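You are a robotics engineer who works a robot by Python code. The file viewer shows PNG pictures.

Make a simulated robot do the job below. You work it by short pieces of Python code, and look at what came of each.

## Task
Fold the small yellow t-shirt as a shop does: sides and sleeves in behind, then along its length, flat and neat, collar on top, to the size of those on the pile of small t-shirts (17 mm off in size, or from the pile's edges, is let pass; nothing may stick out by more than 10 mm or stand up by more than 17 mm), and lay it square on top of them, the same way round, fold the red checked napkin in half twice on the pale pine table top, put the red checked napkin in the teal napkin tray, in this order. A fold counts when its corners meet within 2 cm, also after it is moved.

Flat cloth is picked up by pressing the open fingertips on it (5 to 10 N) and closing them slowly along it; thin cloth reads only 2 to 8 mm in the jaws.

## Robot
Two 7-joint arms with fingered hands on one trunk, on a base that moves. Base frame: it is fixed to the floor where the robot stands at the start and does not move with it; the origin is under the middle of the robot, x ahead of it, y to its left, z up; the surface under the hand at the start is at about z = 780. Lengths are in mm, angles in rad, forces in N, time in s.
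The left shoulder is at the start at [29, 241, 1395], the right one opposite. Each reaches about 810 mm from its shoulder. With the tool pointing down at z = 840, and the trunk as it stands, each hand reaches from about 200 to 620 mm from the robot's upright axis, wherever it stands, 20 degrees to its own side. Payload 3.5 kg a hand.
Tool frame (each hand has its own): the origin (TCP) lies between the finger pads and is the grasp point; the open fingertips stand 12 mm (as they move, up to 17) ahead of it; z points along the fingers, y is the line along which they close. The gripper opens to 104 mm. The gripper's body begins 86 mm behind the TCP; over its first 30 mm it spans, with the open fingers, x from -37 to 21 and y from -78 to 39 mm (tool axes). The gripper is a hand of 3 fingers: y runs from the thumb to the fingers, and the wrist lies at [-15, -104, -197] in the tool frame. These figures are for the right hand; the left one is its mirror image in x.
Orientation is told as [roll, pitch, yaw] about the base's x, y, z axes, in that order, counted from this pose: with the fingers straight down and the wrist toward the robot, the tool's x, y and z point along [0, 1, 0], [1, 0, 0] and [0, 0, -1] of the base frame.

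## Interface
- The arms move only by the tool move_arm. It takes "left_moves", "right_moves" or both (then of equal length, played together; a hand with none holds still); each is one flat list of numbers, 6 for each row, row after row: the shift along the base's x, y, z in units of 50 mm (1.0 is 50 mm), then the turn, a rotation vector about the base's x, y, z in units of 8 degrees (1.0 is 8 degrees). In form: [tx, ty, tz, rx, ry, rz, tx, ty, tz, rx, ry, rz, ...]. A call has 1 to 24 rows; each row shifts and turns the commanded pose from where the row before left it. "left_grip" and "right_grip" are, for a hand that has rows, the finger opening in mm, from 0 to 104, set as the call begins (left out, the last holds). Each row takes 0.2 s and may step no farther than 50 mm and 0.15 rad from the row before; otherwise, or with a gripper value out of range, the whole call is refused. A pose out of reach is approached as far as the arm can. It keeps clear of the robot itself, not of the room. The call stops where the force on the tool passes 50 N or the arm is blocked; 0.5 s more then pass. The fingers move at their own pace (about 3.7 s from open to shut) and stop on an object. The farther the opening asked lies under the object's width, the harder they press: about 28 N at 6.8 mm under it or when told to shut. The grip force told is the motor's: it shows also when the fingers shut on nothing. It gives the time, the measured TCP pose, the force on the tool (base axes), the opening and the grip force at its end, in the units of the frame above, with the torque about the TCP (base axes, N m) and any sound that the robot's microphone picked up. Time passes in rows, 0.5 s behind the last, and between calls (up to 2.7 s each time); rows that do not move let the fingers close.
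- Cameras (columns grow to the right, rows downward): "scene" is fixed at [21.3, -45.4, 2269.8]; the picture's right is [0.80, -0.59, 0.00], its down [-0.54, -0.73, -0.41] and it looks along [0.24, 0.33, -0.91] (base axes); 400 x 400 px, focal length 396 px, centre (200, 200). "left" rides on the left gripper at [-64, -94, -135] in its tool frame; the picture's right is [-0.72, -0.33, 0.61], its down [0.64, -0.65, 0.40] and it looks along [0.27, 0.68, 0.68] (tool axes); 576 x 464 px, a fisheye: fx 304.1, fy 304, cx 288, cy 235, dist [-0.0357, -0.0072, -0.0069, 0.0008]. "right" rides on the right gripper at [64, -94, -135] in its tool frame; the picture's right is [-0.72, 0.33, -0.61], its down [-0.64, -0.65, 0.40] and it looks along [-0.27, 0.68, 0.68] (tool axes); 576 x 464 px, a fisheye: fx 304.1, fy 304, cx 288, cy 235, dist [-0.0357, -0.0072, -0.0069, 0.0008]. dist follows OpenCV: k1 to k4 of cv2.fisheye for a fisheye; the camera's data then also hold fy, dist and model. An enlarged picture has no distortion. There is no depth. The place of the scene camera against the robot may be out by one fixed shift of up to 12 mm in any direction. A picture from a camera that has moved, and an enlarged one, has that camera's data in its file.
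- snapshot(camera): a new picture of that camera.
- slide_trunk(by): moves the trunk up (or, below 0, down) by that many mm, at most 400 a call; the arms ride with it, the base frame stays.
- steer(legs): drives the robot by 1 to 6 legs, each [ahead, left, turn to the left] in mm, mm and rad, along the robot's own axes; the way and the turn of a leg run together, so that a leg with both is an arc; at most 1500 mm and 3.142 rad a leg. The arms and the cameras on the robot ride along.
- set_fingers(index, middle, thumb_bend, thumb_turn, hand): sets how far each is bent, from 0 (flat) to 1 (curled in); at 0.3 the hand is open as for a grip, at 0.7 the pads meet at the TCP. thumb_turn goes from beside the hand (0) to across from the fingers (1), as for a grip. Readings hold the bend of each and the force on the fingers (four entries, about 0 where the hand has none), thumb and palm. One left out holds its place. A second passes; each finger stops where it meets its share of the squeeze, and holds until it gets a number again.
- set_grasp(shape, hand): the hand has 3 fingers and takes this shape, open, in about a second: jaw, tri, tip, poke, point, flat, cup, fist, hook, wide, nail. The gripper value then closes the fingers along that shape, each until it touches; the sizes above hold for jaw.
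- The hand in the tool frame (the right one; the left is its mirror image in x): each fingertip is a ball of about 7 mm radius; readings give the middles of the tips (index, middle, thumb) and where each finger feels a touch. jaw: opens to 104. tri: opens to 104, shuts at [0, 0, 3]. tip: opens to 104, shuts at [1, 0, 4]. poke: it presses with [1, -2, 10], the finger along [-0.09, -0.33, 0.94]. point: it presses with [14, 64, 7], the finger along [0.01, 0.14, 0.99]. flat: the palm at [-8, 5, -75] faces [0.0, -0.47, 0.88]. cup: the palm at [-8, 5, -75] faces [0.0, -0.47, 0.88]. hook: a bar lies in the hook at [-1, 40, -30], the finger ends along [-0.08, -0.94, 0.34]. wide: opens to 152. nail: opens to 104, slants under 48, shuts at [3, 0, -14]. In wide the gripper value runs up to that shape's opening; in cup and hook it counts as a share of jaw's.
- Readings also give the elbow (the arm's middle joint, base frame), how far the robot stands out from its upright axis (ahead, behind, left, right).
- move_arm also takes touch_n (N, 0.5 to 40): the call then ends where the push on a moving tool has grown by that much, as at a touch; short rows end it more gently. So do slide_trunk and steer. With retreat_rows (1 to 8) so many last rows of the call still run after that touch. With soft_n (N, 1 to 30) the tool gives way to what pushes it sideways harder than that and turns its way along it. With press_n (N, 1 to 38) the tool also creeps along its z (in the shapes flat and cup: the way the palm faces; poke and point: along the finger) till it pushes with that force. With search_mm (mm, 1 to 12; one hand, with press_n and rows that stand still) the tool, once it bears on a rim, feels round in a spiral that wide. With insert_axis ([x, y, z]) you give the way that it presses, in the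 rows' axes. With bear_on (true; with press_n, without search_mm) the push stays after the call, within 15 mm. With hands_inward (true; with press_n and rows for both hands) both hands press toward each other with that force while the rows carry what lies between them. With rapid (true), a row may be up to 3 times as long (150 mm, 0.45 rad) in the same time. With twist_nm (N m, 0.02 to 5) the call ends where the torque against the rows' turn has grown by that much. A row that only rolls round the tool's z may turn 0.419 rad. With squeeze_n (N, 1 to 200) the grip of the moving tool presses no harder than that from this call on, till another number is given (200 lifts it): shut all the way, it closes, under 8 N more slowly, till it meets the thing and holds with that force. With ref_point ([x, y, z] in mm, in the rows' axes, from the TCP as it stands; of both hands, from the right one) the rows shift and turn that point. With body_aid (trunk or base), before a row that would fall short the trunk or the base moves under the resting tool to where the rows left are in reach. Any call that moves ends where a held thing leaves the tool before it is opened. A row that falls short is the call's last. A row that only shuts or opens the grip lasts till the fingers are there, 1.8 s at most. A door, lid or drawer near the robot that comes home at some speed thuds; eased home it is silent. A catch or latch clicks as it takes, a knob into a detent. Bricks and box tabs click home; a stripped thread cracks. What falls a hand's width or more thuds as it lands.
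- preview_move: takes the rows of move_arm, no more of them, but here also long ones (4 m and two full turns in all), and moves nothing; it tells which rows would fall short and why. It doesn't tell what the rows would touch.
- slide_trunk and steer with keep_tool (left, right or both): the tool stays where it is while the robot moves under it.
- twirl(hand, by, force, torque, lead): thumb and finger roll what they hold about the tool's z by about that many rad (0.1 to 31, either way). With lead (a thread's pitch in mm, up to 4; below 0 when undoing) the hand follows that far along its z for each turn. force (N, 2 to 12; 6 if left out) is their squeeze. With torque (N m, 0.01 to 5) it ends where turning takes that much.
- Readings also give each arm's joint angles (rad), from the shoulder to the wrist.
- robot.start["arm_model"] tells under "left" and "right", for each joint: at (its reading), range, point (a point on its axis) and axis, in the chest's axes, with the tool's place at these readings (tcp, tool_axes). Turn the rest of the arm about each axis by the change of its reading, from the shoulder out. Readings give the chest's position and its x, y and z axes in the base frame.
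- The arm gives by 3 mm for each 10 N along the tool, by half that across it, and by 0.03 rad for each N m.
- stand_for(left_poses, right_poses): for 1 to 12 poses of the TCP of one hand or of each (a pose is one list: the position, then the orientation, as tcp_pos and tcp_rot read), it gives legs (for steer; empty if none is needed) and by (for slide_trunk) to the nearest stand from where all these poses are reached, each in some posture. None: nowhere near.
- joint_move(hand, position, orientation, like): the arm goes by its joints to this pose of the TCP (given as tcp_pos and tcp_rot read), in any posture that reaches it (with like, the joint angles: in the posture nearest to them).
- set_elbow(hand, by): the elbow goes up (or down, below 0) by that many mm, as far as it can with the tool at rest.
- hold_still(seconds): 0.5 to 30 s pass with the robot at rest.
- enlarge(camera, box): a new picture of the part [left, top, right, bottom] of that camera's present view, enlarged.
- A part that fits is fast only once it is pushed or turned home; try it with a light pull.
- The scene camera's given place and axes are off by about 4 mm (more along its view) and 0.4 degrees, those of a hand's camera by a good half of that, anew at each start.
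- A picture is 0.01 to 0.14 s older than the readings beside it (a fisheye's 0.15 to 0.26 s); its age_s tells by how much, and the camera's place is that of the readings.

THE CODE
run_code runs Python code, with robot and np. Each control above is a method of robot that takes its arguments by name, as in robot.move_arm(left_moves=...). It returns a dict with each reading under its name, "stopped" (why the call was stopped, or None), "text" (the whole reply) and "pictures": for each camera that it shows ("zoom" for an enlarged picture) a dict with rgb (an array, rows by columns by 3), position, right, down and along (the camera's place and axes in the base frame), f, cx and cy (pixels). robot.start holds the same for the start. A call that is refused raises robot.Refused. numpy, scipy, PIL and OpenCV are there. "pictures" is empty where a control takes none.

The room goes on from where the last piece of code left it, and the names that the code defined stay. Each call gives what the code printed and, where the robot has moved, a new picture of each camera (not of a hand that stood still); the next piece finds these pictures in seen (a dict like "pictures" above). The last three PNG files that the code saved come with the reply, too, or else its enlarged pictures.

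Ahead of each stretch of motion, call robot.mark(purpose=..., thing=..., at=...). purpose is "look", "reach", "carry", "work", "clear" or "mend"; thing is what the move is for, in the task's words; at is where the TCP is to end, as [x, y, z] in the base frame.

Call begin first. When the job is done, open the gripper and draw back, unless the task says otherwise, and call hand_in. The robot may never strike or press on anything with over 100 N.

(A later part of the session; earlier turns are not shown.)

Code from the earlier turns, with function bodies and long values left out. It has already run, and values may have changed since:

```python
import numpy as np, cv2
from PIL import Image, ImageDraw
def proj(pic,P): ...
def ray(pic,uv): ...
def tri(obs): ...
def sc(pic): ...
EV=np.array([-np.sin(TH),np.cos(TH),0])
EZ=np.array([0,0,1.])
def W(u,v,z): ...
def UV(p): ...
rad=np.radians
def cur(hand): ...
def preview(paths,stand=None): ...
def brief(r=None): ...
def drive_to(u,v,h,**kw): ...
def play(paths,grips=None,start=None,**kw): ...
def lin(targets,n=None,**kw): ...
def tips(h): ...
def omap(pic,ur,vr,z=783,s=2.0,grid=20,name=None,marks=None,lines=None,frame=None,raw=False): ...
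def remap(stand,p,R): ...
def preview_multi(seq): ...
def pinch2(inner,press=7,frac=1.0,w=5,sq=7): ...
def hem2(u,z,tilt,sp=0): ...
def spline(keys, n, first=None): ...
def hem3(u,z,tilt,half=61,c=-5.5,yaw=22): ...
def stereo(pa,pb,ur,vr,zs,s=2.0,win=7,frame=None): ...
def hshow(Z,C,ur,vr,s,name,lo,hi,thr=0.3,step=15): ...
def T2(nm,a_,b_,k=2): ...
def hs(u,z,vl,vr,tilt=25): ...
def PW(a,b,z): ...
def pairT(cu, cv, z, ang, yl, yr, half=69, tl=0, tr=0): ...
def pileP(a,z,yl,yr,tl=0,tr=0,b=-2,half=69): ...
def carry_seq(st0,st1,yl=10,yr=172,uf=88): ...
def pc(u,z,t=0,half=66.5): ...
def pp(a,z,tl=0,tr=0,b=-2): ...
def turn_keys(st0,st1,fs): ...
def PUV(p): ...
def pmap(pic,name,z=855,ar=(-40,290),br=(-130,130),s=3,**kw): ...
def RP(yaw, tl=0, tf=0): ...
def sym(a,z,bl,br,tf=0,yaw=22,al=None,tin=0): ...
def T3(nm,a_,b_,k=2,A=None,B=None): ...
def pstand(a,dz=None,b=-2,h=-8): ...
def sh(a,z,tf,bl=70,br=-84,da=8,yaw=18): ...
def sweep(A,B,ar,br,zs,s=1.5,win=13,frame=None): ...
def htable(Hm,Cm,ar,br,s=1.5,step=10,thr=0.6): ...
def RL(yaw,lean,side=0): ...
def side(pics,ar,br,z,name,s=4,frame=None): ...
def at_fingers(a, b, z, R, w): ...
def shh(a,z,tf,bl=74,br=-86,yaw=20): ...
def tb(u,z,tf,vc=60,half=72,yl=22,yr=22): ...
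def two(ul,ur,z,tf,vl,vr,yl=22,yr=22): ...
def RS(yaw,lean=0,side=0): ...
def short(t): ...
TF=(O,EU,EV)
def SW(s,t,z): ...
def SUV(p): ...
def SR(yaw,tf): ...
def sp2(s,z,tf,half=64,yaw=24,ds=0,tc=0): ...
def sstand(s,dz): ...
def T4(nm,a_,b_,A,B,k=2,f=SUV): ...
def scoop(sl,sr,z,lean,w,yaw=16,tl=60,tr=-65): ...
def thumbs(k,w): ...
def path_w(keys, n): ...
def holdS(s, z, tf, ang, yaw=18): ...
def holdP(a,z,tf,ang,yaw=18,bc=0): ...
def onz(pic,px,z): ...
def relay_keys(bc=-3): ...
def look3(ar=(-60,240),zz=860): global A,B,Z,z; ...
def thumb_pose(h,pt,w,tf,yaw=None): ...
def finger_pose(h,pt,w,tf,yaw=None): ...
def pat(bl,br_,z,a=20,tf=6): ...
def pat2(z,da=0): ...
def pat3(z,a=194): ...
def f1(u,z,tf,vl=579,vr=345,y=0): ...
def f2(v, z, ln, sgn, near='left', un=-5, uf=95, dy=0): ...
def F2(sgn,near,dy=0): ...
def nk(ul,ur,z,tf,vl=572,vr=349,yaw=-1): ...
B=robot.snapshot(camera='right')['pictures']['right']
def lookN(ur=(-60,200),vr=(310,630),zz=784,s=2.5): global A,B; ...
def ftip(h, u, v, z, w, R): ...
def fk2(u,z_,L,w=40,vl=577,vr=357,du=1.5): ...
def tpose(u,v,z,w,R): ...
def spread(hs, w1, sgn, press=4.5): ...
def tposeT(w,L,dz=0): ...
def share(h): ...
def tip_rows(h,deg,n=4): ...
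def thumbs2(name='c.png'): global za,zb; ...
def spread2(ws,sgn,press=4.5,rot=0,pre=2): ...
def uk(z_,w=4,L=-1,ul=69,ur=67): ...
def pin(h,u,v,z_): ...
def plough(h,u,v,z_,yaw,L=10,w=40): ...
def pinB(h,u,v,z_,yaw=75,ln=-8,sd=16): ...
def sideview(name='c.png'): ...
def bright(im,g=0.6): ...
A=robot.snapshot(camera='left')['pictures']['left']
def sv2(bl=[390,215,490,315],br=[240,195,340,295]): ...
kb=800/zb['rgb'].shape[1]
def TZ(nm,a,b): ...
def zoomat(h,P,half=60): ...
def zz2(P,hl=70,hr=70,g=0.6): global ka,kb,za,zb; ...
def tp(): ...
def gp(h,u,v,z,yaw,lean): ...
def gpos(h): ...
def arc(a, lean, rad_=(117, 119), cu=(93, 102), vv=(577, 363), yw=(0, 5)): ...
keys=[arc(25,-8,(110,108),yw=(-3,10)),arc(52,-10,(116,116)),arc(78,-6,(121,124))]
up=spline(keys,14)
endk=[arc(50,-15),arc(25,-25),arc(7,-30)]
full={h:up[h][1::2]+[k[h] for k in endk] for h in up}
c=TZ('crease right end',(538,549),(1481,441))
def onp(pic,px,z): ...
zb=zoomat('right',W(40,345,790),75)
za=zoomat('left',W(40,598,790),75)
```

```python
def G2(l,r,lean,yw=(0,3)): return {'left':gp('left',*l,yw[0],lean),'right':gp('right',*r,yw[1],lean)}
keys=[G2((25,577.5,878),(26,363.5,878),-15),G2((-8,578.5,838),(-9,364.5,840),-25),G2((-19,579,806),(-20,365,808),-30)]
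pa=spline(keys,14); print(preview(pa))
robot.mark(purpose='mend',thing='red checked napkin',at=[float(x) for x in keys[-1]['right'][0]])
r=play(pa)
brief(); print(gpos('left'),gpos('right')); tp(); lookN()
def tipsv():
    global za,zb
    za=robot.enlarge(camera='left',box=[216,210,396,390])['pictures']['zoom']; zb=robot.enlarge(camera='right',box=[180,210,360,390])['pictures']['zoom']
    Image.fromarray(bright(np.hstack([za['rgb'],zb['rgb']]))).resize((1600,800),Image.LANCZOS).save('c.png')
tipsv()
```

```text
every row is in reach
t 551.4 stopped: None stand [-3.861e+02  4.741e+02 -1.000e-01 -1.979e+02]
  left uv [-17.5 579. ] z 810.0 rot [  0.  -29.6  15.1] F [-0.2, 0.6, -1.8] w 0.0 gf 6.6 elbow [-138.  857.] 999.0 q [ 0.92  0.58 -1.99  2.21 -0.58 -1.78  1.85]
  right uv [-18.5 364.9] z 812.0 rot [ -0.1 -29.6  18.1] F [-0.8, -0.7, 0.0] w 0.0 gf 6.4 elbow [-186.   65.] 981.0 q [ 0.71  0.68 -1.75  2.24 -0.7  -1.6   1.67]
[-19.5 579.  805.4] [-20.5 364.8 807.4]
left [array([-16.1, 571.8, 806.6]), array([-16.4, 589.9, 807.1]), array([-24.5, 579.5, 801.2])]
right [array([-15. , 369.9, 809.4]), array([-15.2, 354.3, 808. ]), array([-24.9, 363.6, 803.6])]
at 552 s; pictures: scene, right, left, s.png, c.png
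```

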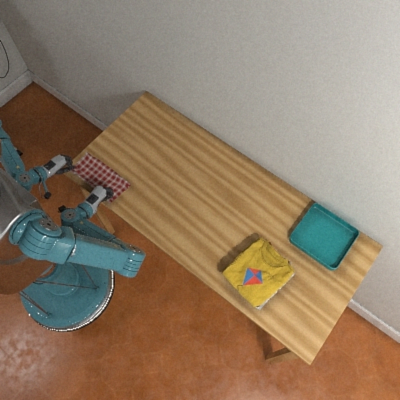

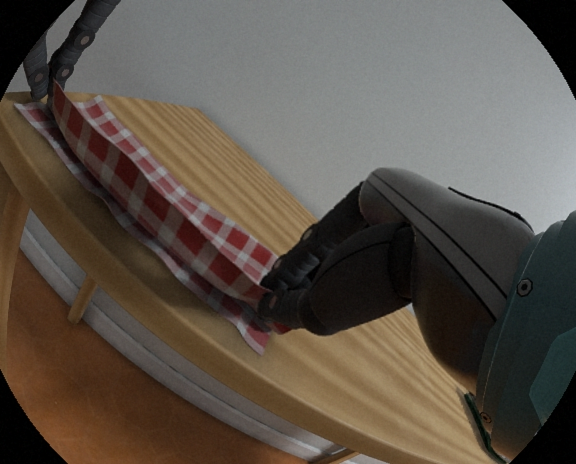

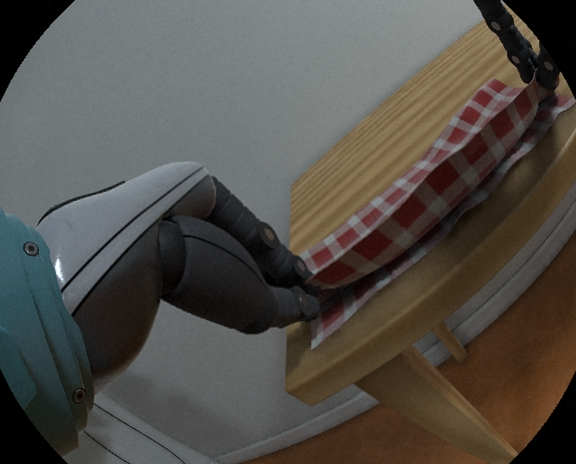

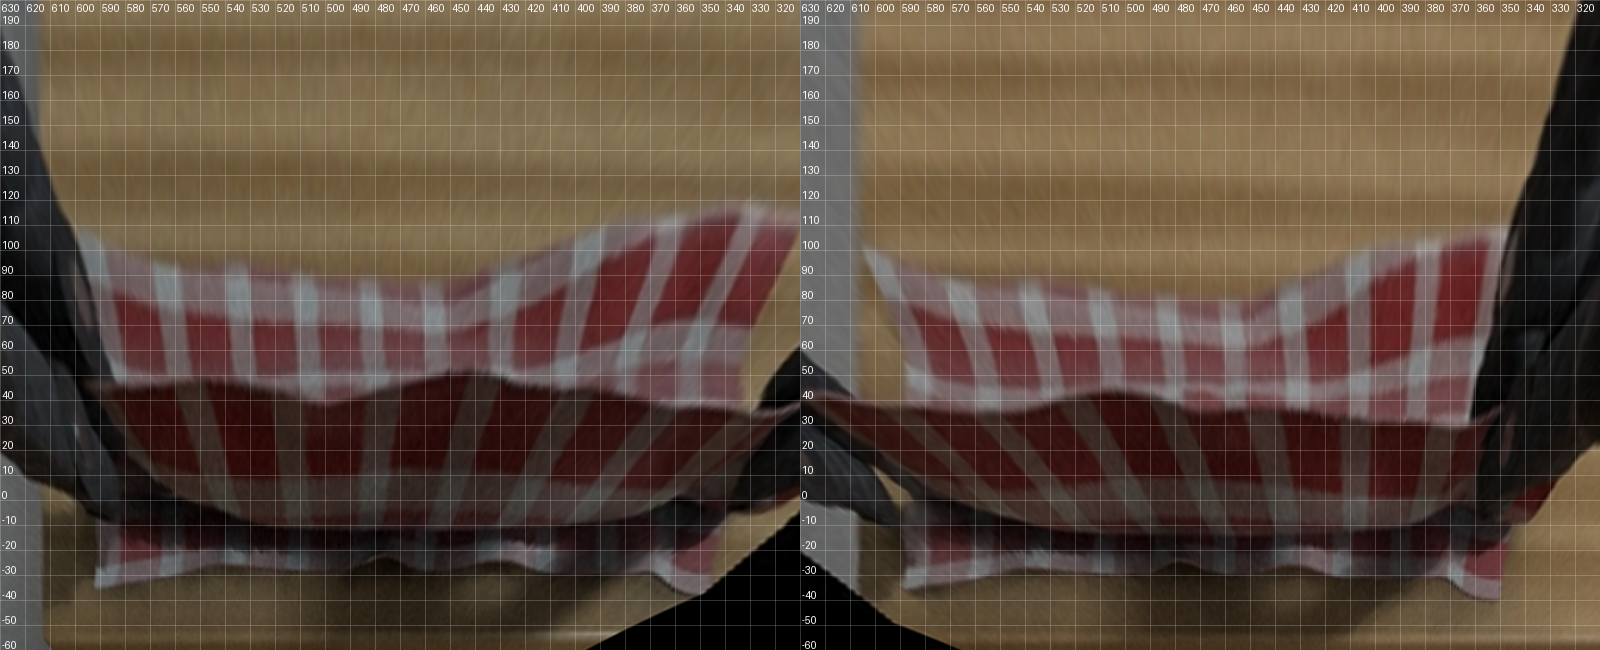

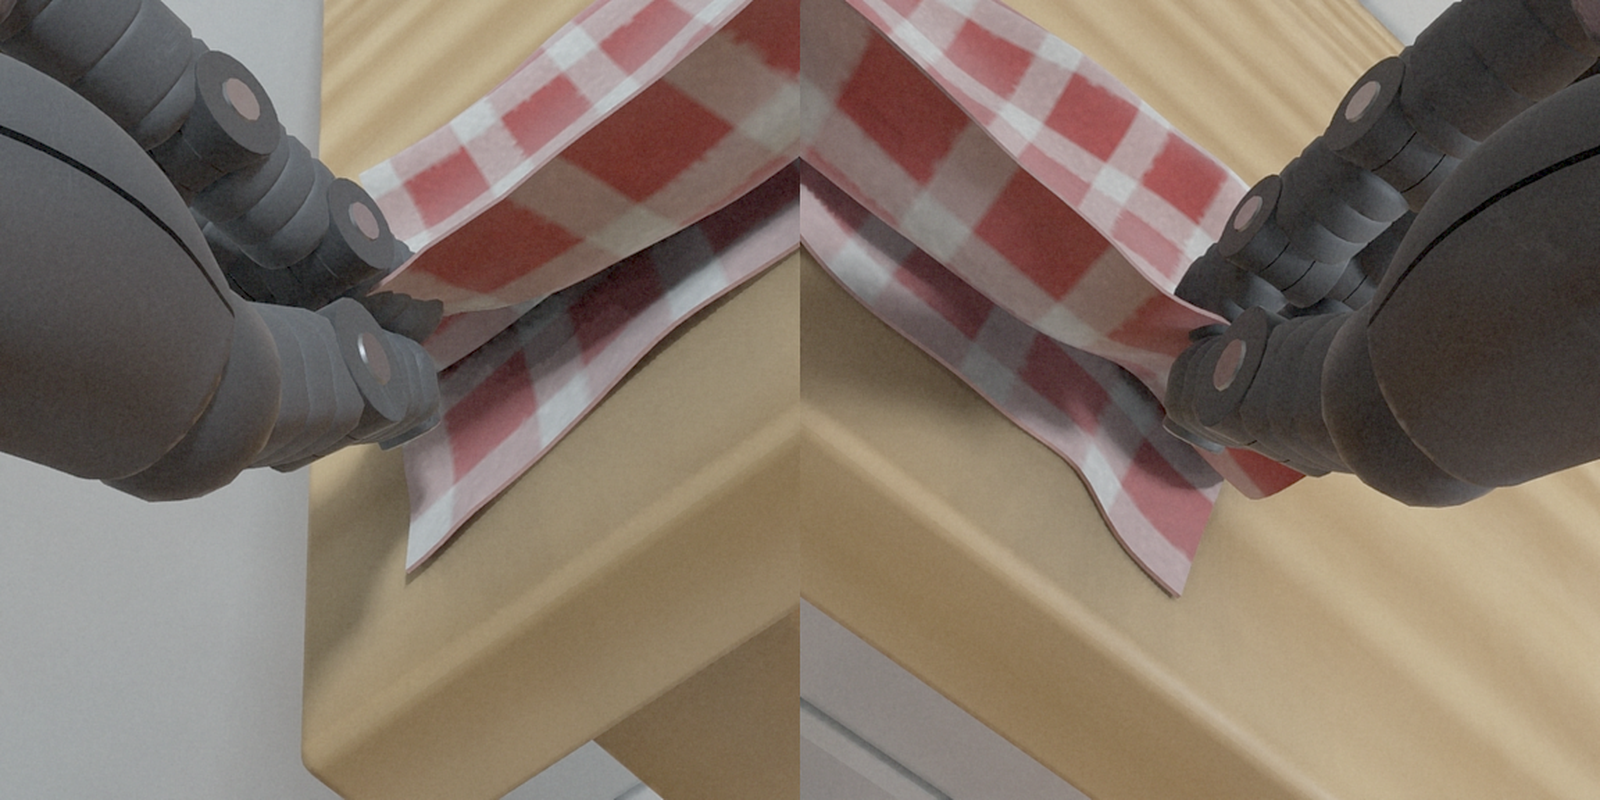

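```python
print('camL',UV(A['position']),A['position'][2],'camR',UV(B['position']),B['position'][2])
def lookdir(h,P,fov=70,n=800):
    # rectified pinhole view of a hand camera's picture, level, aimed at P
    pic=A if h=='left' else B
    c=np.array(pic['position']); al=(P-c)/np.linalg.norm(P-c); ri=np.cross(al,EZ); ri/=np.linalg.norm(ri); dn=np.cross(al,ri)
    f=n/2/np.tan(rad(fov/2)); x=(np.arange(n)+.5-n/2)/f; y=(np.arange(int(n*0.6))+.5-n*0.3)/f
    D=al+x[None,:,None]*ri+y[:,None,None]*dn
    uv=proj(pic,c+200*D).astype(np.float32)-0.5
    im=cv2.remap(np.ascontiguousarray(pic['rgb']),uv[...,0],uv[...,1],cv2.INTER_CUBIC)
    return dict(rgb=im,position=c,right=ri,down=dn,along=al,f=f,cx=n/2,cy=n*0.3)
va=lookdir('left',W(0,475,795),90,1400); vb=lookdir('right',W(0,465,795),90,1400)
Image.fromarray(bright(np.vstack([va['rgb'][120:720],vb['rgb'][120:720]]))).save('c.png')
sp=robot.enlarge(camera='scene',box=[65,140,145,220])['pictures']['zoom']
omap(sc(sp),(-60,140),(320,630),z=788,s=3,grid=20,frame=TF,name='a.png')
```

```text
camL [-166.69094052  513.86618915] 881.0 camR [-170.41465418  421.75590765] 882.4
at 552 s; pictures: c.png, a.png
```

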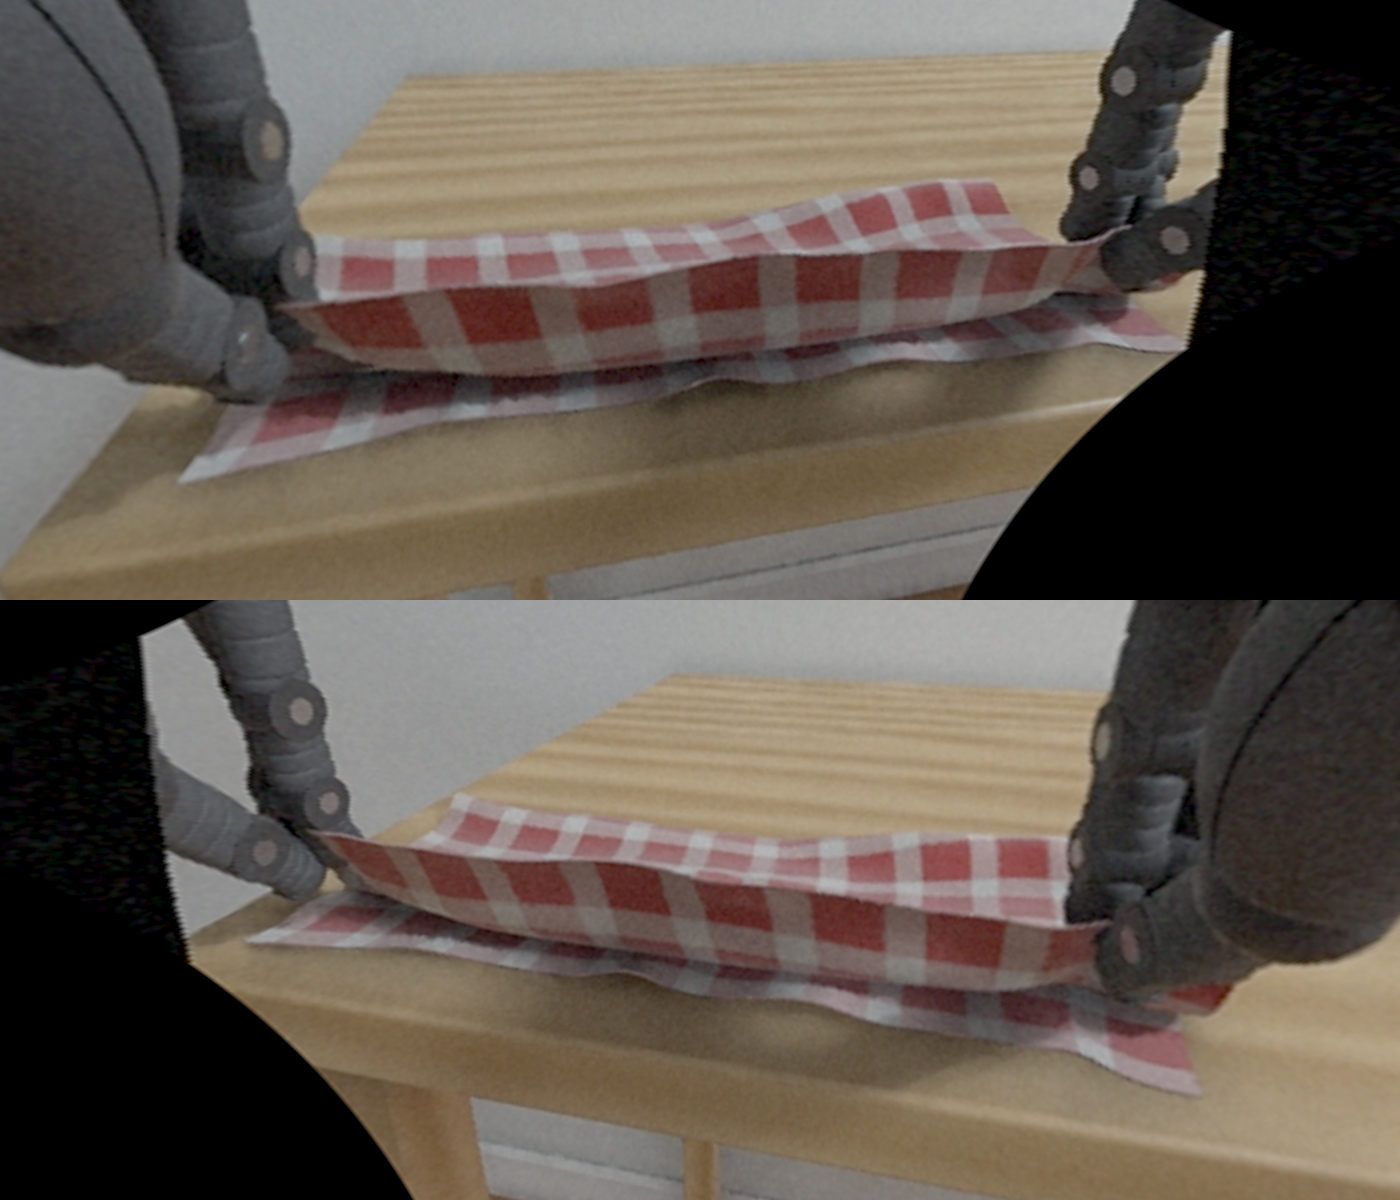

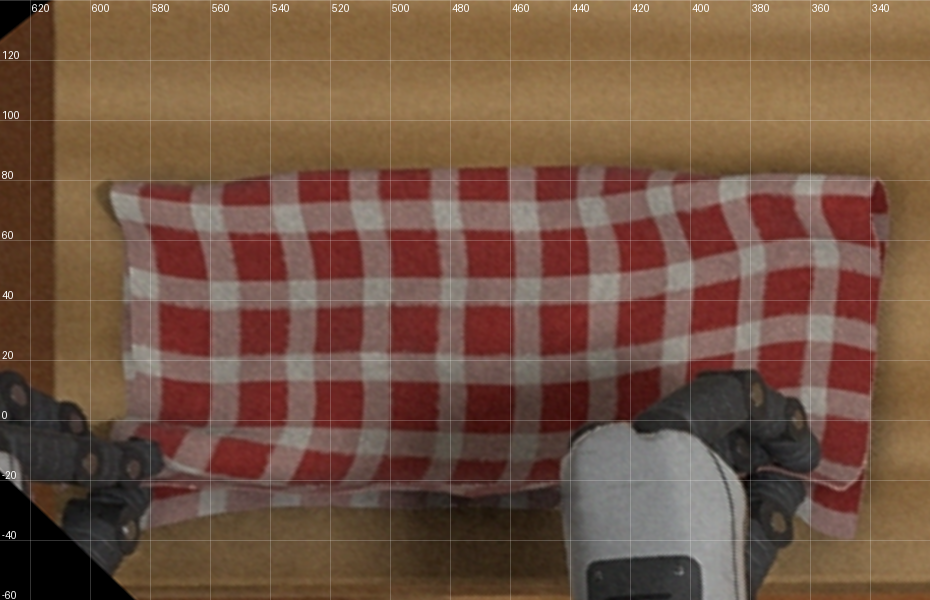

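```python
def TV(nm,a,b):
    p,e=tri([(va,np.array([a[0],a[1]+120.])),(vb,np.array([b[0],b[1]-600+120.]))]); print(nm,UV(p).round(1),round(p[2],1),np.round(e,1)); return p
TV('edge s7',(545,287),(491,856)); TV('edge s6',(670,270),(578,861)); TV('edge s5',(778,256),(681,875)); TV('edge s4',(880,251),(792,892)); TV('edge s3',(976,249),(906,908))
TV('w1 s7',(565,347),(515,912)); TV('w1 s6',(676,332),(595,920)); TV('w1 s5',(780,322),(696,934)); TV('w1 s4',(878,312),(792,952)); TV('w1 s3',(966,303),(905,968))
TV('w5 s7',(489,245),(636,833)); TV('w5 s6',(566,243),(702,840)); TV('w5 s5',(640,241),(766,850));TV('w5 s4',(703,235),(832,851))
TV('lower L corner',(179,483),(247,941)); TV('lower R corner',(1188,351),(1201,1096)); TV('fold R end',(995,183),(1090,838))
```

```text
edge s7 [-20.9 515.6] 812.4 [0.7 0.7]
edge s6 [-27.5 488.2] 816.6 [0.7 0.7]
edge s5 [-26.8 462.6] 816.4 [1.5 1.5]
edge s4 [-26.3 436.7] 814.9 [1.6 1.6]
edge s3 [-27.5 411.7] 814.0 [1.1 1.1]
w1 s7 [-18.1 512.5] 794.8 [0.6 0.6]
w1 s6 [-24.1 486.4] 798.9 [0.6 0.6]
w1 s5 [-23.3 460.1] 798.0 [0.5 0.5]
w1 s4 [-27.1 435.7] 799.2 [1.1 1.1]
w1 s3 [-25.2 409.8] 797.7 [1.2 1.2]
w5 s7 [163.6 541.9] 749.7 [2.5 2.5]
w5 s6 [163.  505.2] 748.6 [1.7 1.7]
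w5 s5 [152.6 469.6] 750.5 [1.6 1.6]
w5 s4 [154.9 437.3] 751.2 [0.4 0.4]
lower L corner [-29.4 595.3] 779.7 [0. 0.]
lower R corner [-40.1 350.7] 784.7 [0.5 0.5]
fold R end [ 42.3 358.5] 807.5 [0.3 0.3]
at 552 s; pictures: none, as the robot has not moved
```

```python
def H2(vl,z,ln,ul=-15,ur=75,dy=0,vr=None,lnr=None):
    # sideways fold, left hand near (thumb on the left), right hand far (fingers on the left); ln>0: bodies lean to the left
    lnr=ln if lnr is None else lnr
    return {'left':(W(ul,vl,z),RS(-90+dy,-ln)),'right':(W(ur,vl if vr is None else vr,z),RS(90-dy,lnr))}
seq=[H2(640,850,20,lnr=10),H2(630,780,35,lnr=20),H2(610,850,20,lnr=10),H2(520,905,0),H2(450,860,-20),H2(410,805,-25,lnr=-30),H2(380,810,-10),H2(380,860,-10)]
for st in [(-386,514,0,-198),(-386,560,0,-198),(-340,540,0,-198),(-386,514,0,-140)]:
    print(st, preview_multi([(st,d) for d in seq]))
```

```text
(-386, 514, 0, -198) every row is in reach
(-386, 560, 0, -198) every row is in reach
(-340, 540, 0, -198) every row is in reach
(-386, 514, 0, -140) right hand would fall short: row 2 (row 2: joint 2 at its end (1 is at the shoulder); short by 12.0 mm and 0.035 rad; another posture of the arm reaches the last pose; with body_aid the robot looks for a place from which the rows are in reach)
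at 552 s; pictures: scene
```

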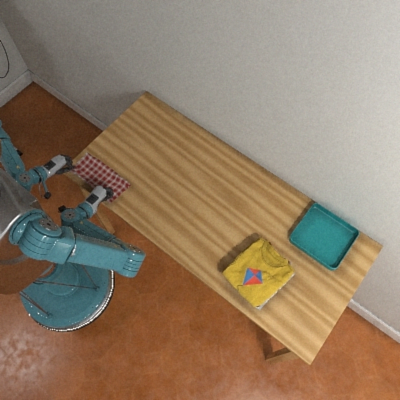

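```python
keys=[G2((2,579.5,848),(2,364.5,850),-22),G2((42,580,905),(42,364,905),-10,yw=(0,0)),G2((42,580,968),(42,364,966),0,yw=(0,0))]
pa=spline(keys,16); print(preview(pa))
robot.mark(purpose='mend',thing='red checked napkin',at=[float(x) for x in keys[-1]['right'][0]])
r=play(pa)
brief(); print(gpos('left'),gpos('right')); lookN(ur=(-70,130))
def lv(P=None,name='c.png',fov=90):
    global va,vb
    P=W(0,475,795) if P is None else P
    va=lookdir('left',P,fov,1300); vb=lookdir('right',P,fov,1300)
    Image.fromarray(bright(np.vstack([va['rgb'],vb['rgb']]),0.7)).save(name)
lv(W(30,472,860))
```

```text
every row is in reach
t 555.3 stopped: None stand [-3.861e+02  4.741e+02 -1.000e-01 -1.984e+02]
  left uv [ 46.2 580.4] z 971.6 rot [ 0.3  0.3 15.1] F [-0.1, -0.6, -0.6] w 0.0 gf 7.0 elbow [-70. 870.] 1121.0 q [ 1.39  0.64 -1.35  2.31  0.75 -1.76  1.5 ]
  right uv [ 46.8 364.5] z 969.8 rot [ 0.1 -0.4 15.2] F [0.5, 0.0, -0.4] w 0.0 gf 6.6 elbow [-85.  88.] 1070.0 q [ 1.17  0.58 -1.13  2.31  0.62 -1.87  1.34]
[ 42.2 580.4 968.6] [ 42.8 364.5 966.8]
at 556 s; pictures: scene, right, left, s.png, c.png
```

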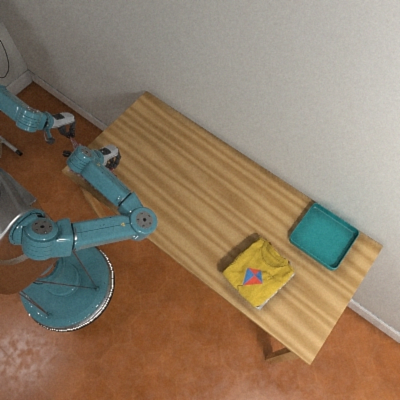

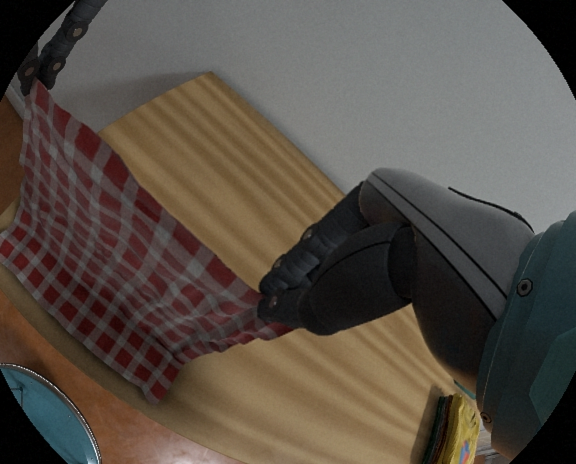

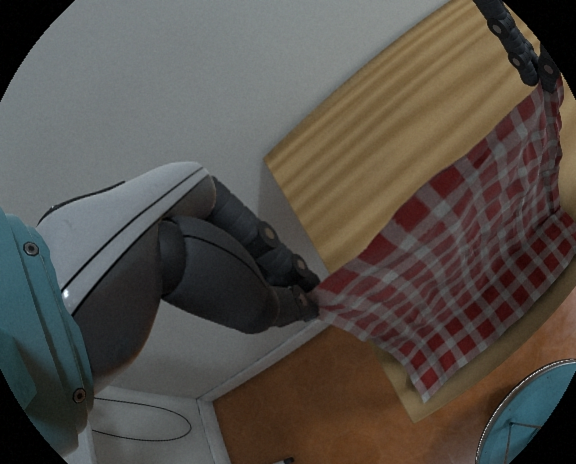

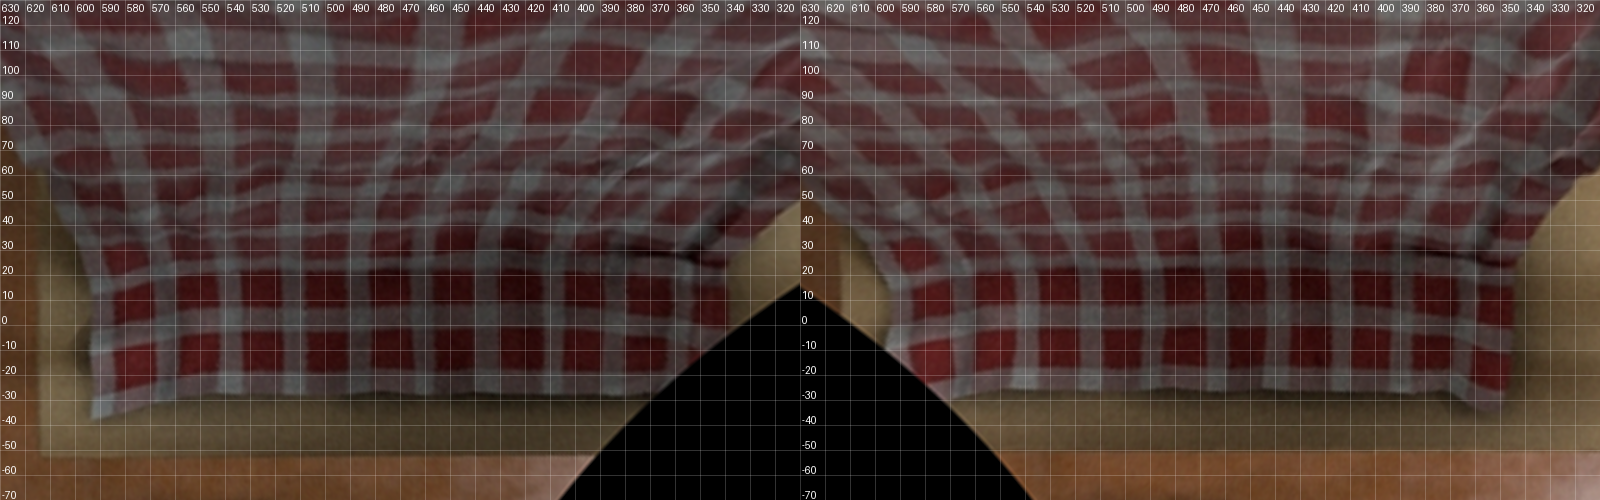

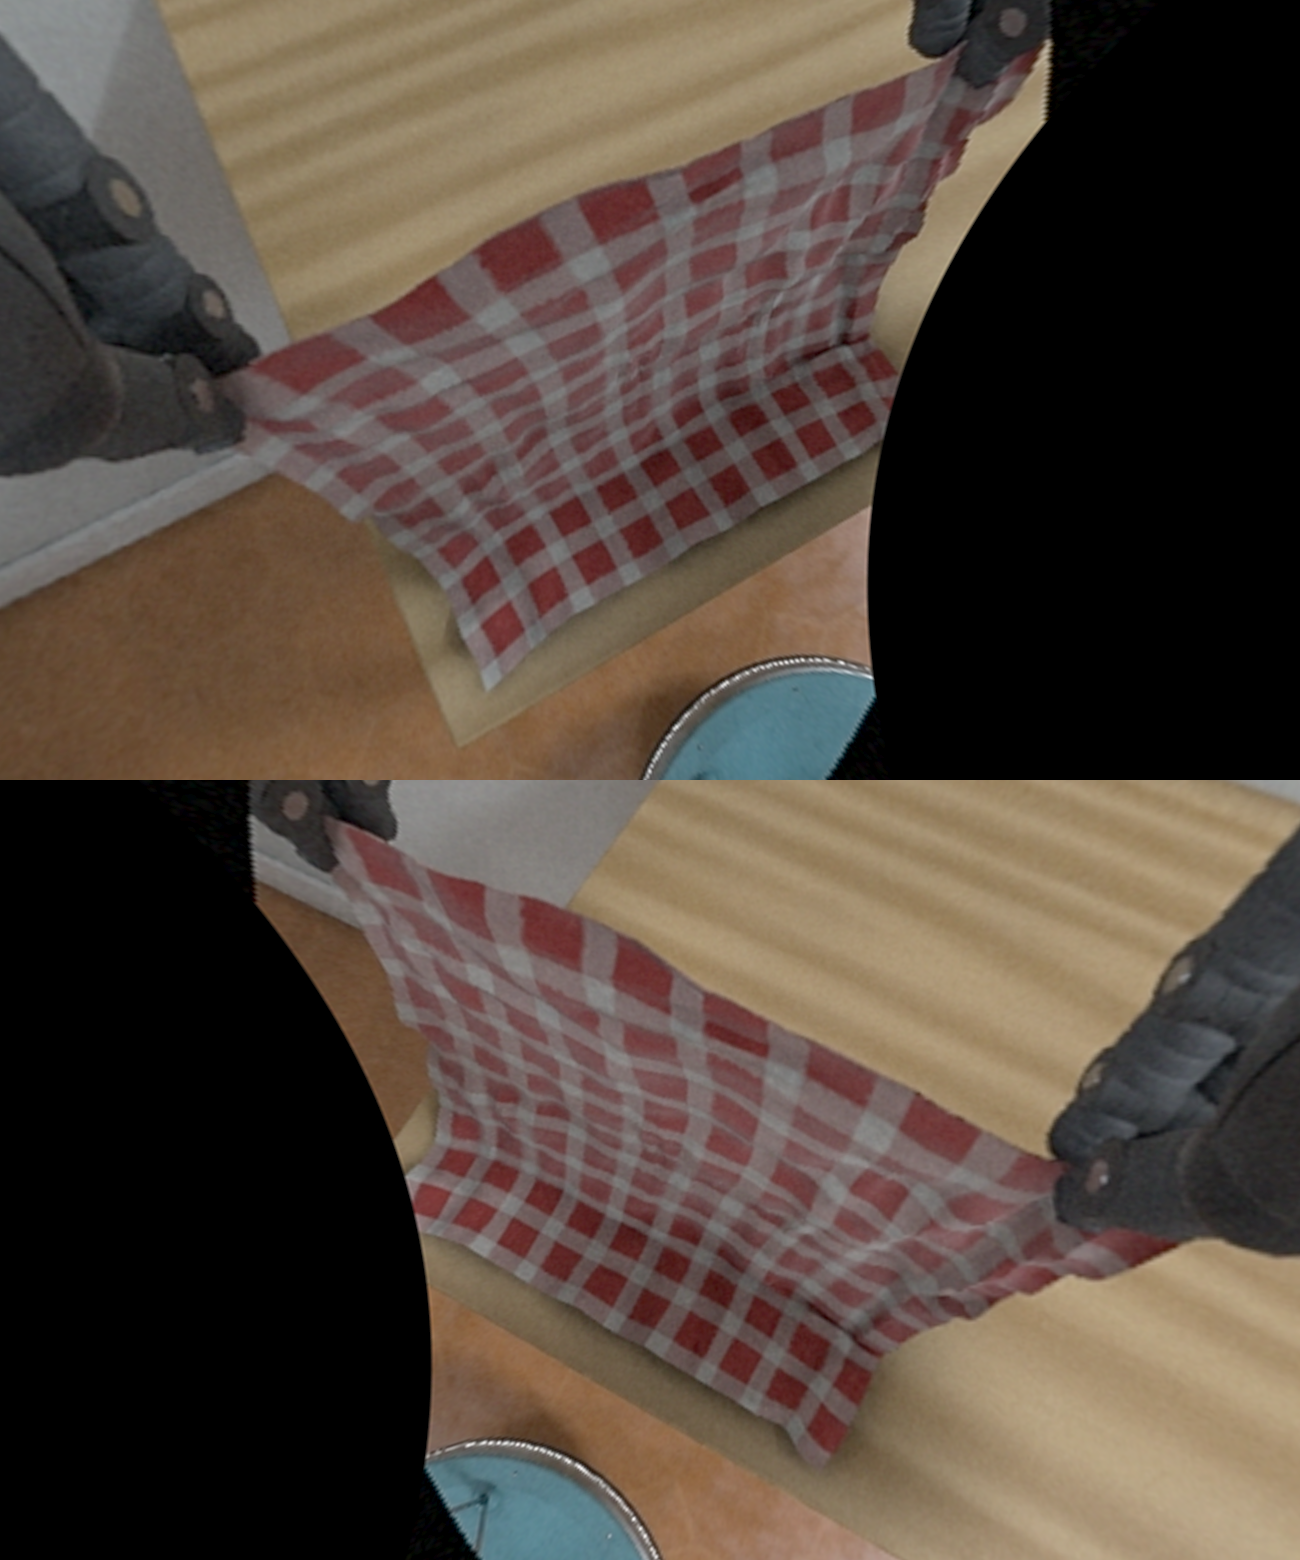

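```python
robot.mark(purpose='mend',thing='red checked napkin',at=[float(x) for x in cur('right')[0]+44*EV])
r=drive_to(-384,518,-0.15)
brief(); print(gpos('left'),gpos('right')); lookN(ur=(-70,130),vr=(350,670))
```

```text
t 557.1 stopped: None stand [-3.887e+02  5.173e+02 -3.000e-01 -1.983e+02]
  left uv [ 48.3 624.2] z 971.3 rot [ 0.3  0.1 15.1] F [-0.1, -0.1, -0.4] w 0.0 gf 7.0 elbow [-67. 914.] 1121.0 q [ 1.39  0.63 -1.35  2.31  0.75 -1.76  1.5 ]
  right uv [ 48.8 408.4] z 969.4 rot [ 0.  -0.1 15.2] F [0.1, 0.8, -0.3] w 0.0 gf 6.5 elbow [-84. 132.] 1070.0 q [ 1.17  0.58 -1.13  2.31  0.63 -1.87  1.33]
[ 44.3 624.2 968.3] [ 44.8 408.4 966.4]
at 557 s; pictures: scene, right, left, s.png
```

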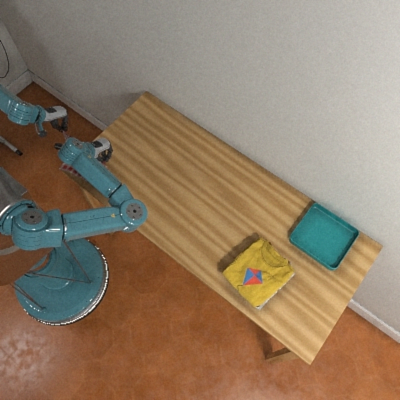

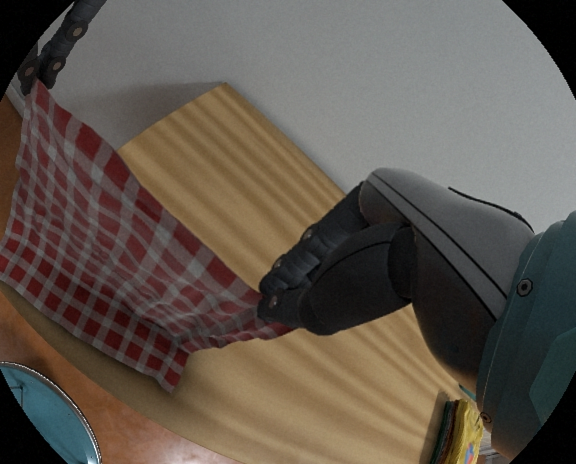

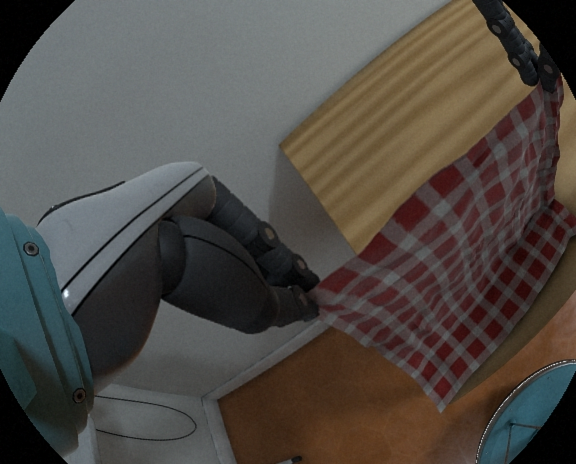

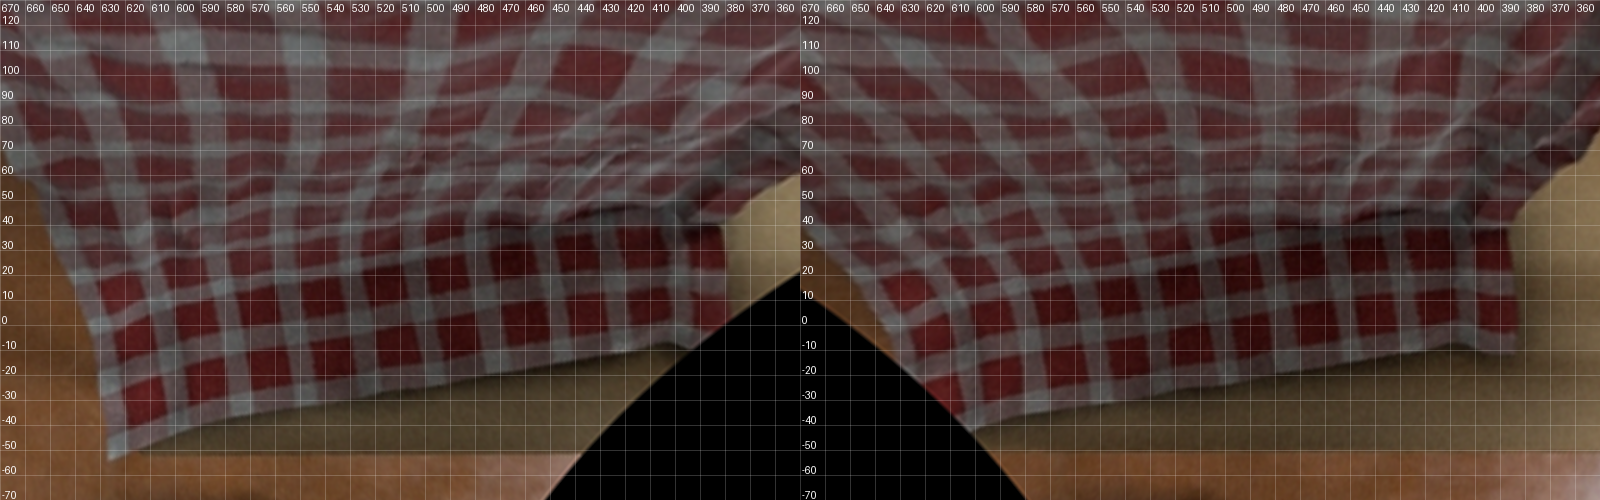

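```python
k=G2((90,627,968),(90,411,966),0,yw=(0,0))
robot.mark(purpose='mend',thing='red checked napkin',at=[float(x) for x in k['right'][0]])
r=play(lin(k,6))
brief(); print(gpos('left'),gpos('right')); lookN(ur=(-70,130),vr=(350,670))
```

```text
t 559.0 stopped: None stand [-3.886e+02  5.174e+02 -3.000e-01 -1.983e+02]
  left uv [ 93.9 626.6] z 970.8 rot [ 0.  -0.1 15.1] F [-0.5, -0.1, -0.2] w 0.0 gf 6.8 elbow [-66. 912.] 1123.0 q [ 1.4   0.63 -1.33  2.14  0.75 -1.66  1.38]
  right uv [ 94.6 411. ] z 969.2 rot [ 0.   0.  15.2] F [-0.1, 0.1, -0.2] w 0.0 gf 7.0 elbow [-76. 140.] 1075.0 q [ 1.2   0.55 -1.11  2.13  0.63 -1.77  1.23]
[ 89.9 626.6 967.8] [ 90.6 411.  966.2]
at 559 s; pictures: scene, right, left, s.png
```

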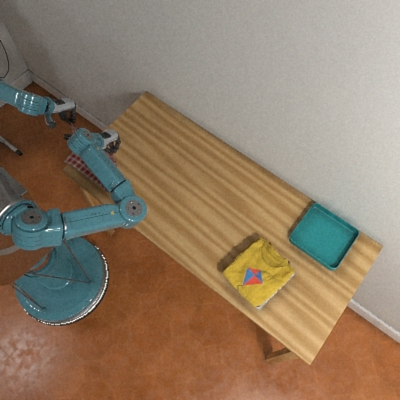

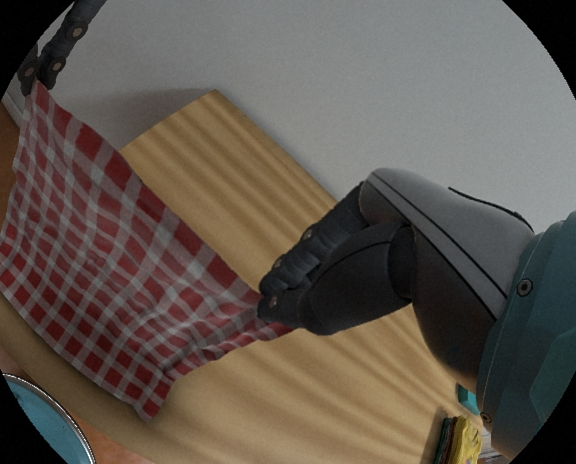

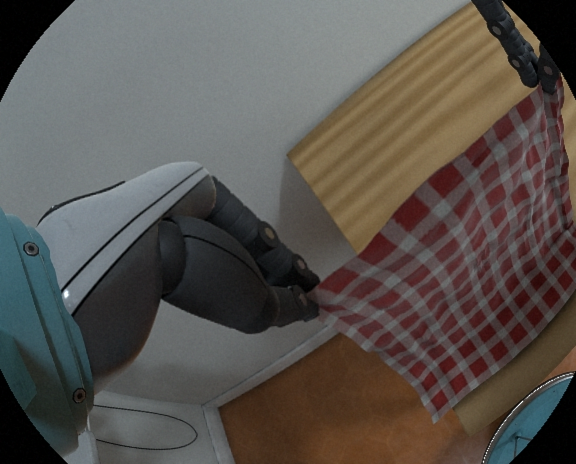

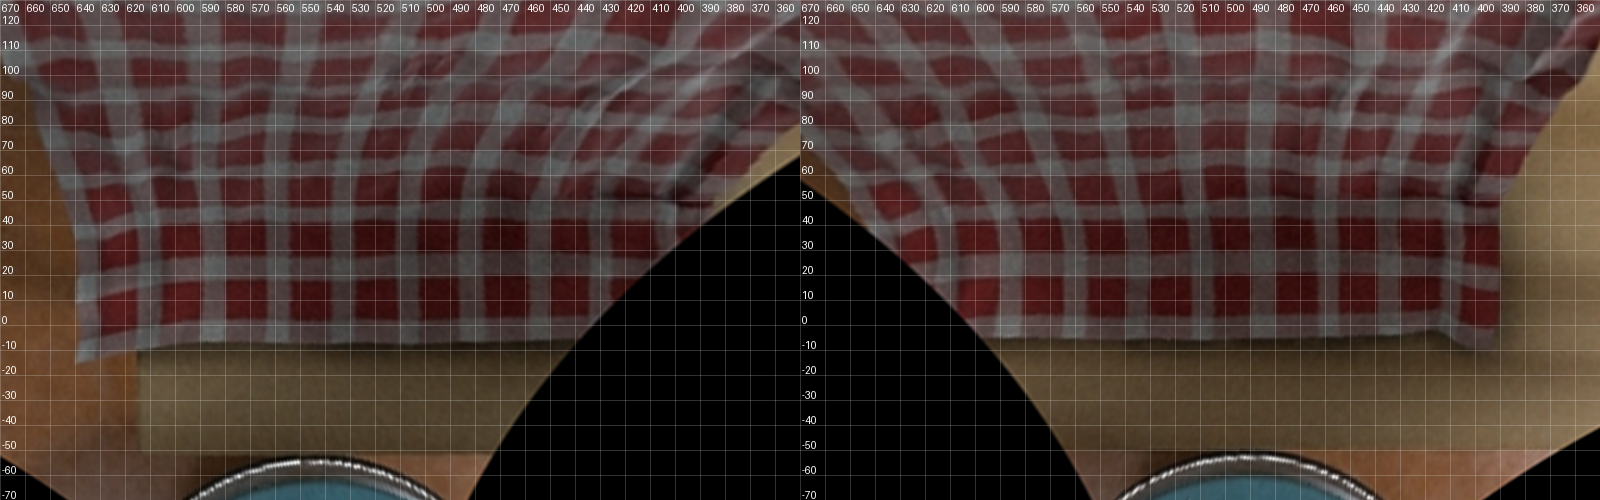

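```python
def GG(ul,ur,z,lean,dz=0): return G2((ul,625,z),(ur,409.5,z+dz),lean,yw=(0,0))
k1=[GG(118,118,940,0,-2),GG(136,134,902,0,-2)]
pa=spline(k1,8)
k2=[GG(104,99,895,-8),GG(68,60,876,-15),GG(34,26,838,-25,1),GG(22,14,806,-30,1)]
pb=spline(k2,15,first=k1[-1])
for h in pa: pa[h]+=pb[h]
print(preview(pa))
robot.mark(purpose='work',thing='red checked napkin',at=[float(x) for x in k2[-1]['right'][0]])
r=play(pa)
brief(); print(gpos('left'),gpos('right')); lookN(ur=(-60,160),vr=(350,670))
def sceneN(ur=(-60,160),vr=(350,670),zz=788,name='a.png',s=3):
    global sp
    sp=robot.enlarge(camera='scene',box=[60,130,145,215])['pictures']['zoom']
    omap(sc(sp),ur,vr,z=zz,s=s,grid=20,frame=TF,name=name)
sceneN(); lv(W(30,517,795))
```

```text
every row is in reach
t 564.2 stopped: None stand [-3.887e+02  5.173e+02 -3.000e-01 -1.980e+02]
  left uv [ 23.6 625.1] z 810.8 rot [ -0.2 -29.9  15.1] F [-0.3, -0.5, -1.6] w 0.0 gf 7.0 elbow [-140.  910.] 1002.0 q [ 0.91  0.62 -1.85  2.15 -0.55 -1.64  1.8 ]
  right uv [ 14.8 409.9] z 811.9 rot [ -0.1 -30.   15. ] F [-0.7, -0.5, -0.5] w 0.0 gf 6.4 elbow [-183.  119.] 974.0 q [ 0.69  0.64 -1.64  2.17 -0.65 -1.56  1.64]
[ 21.6 625.1 806.2] [ 12.8 409.9 807.3]
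at 564 s; pictures: scene, right, left, s.png, a.png, c.png
```

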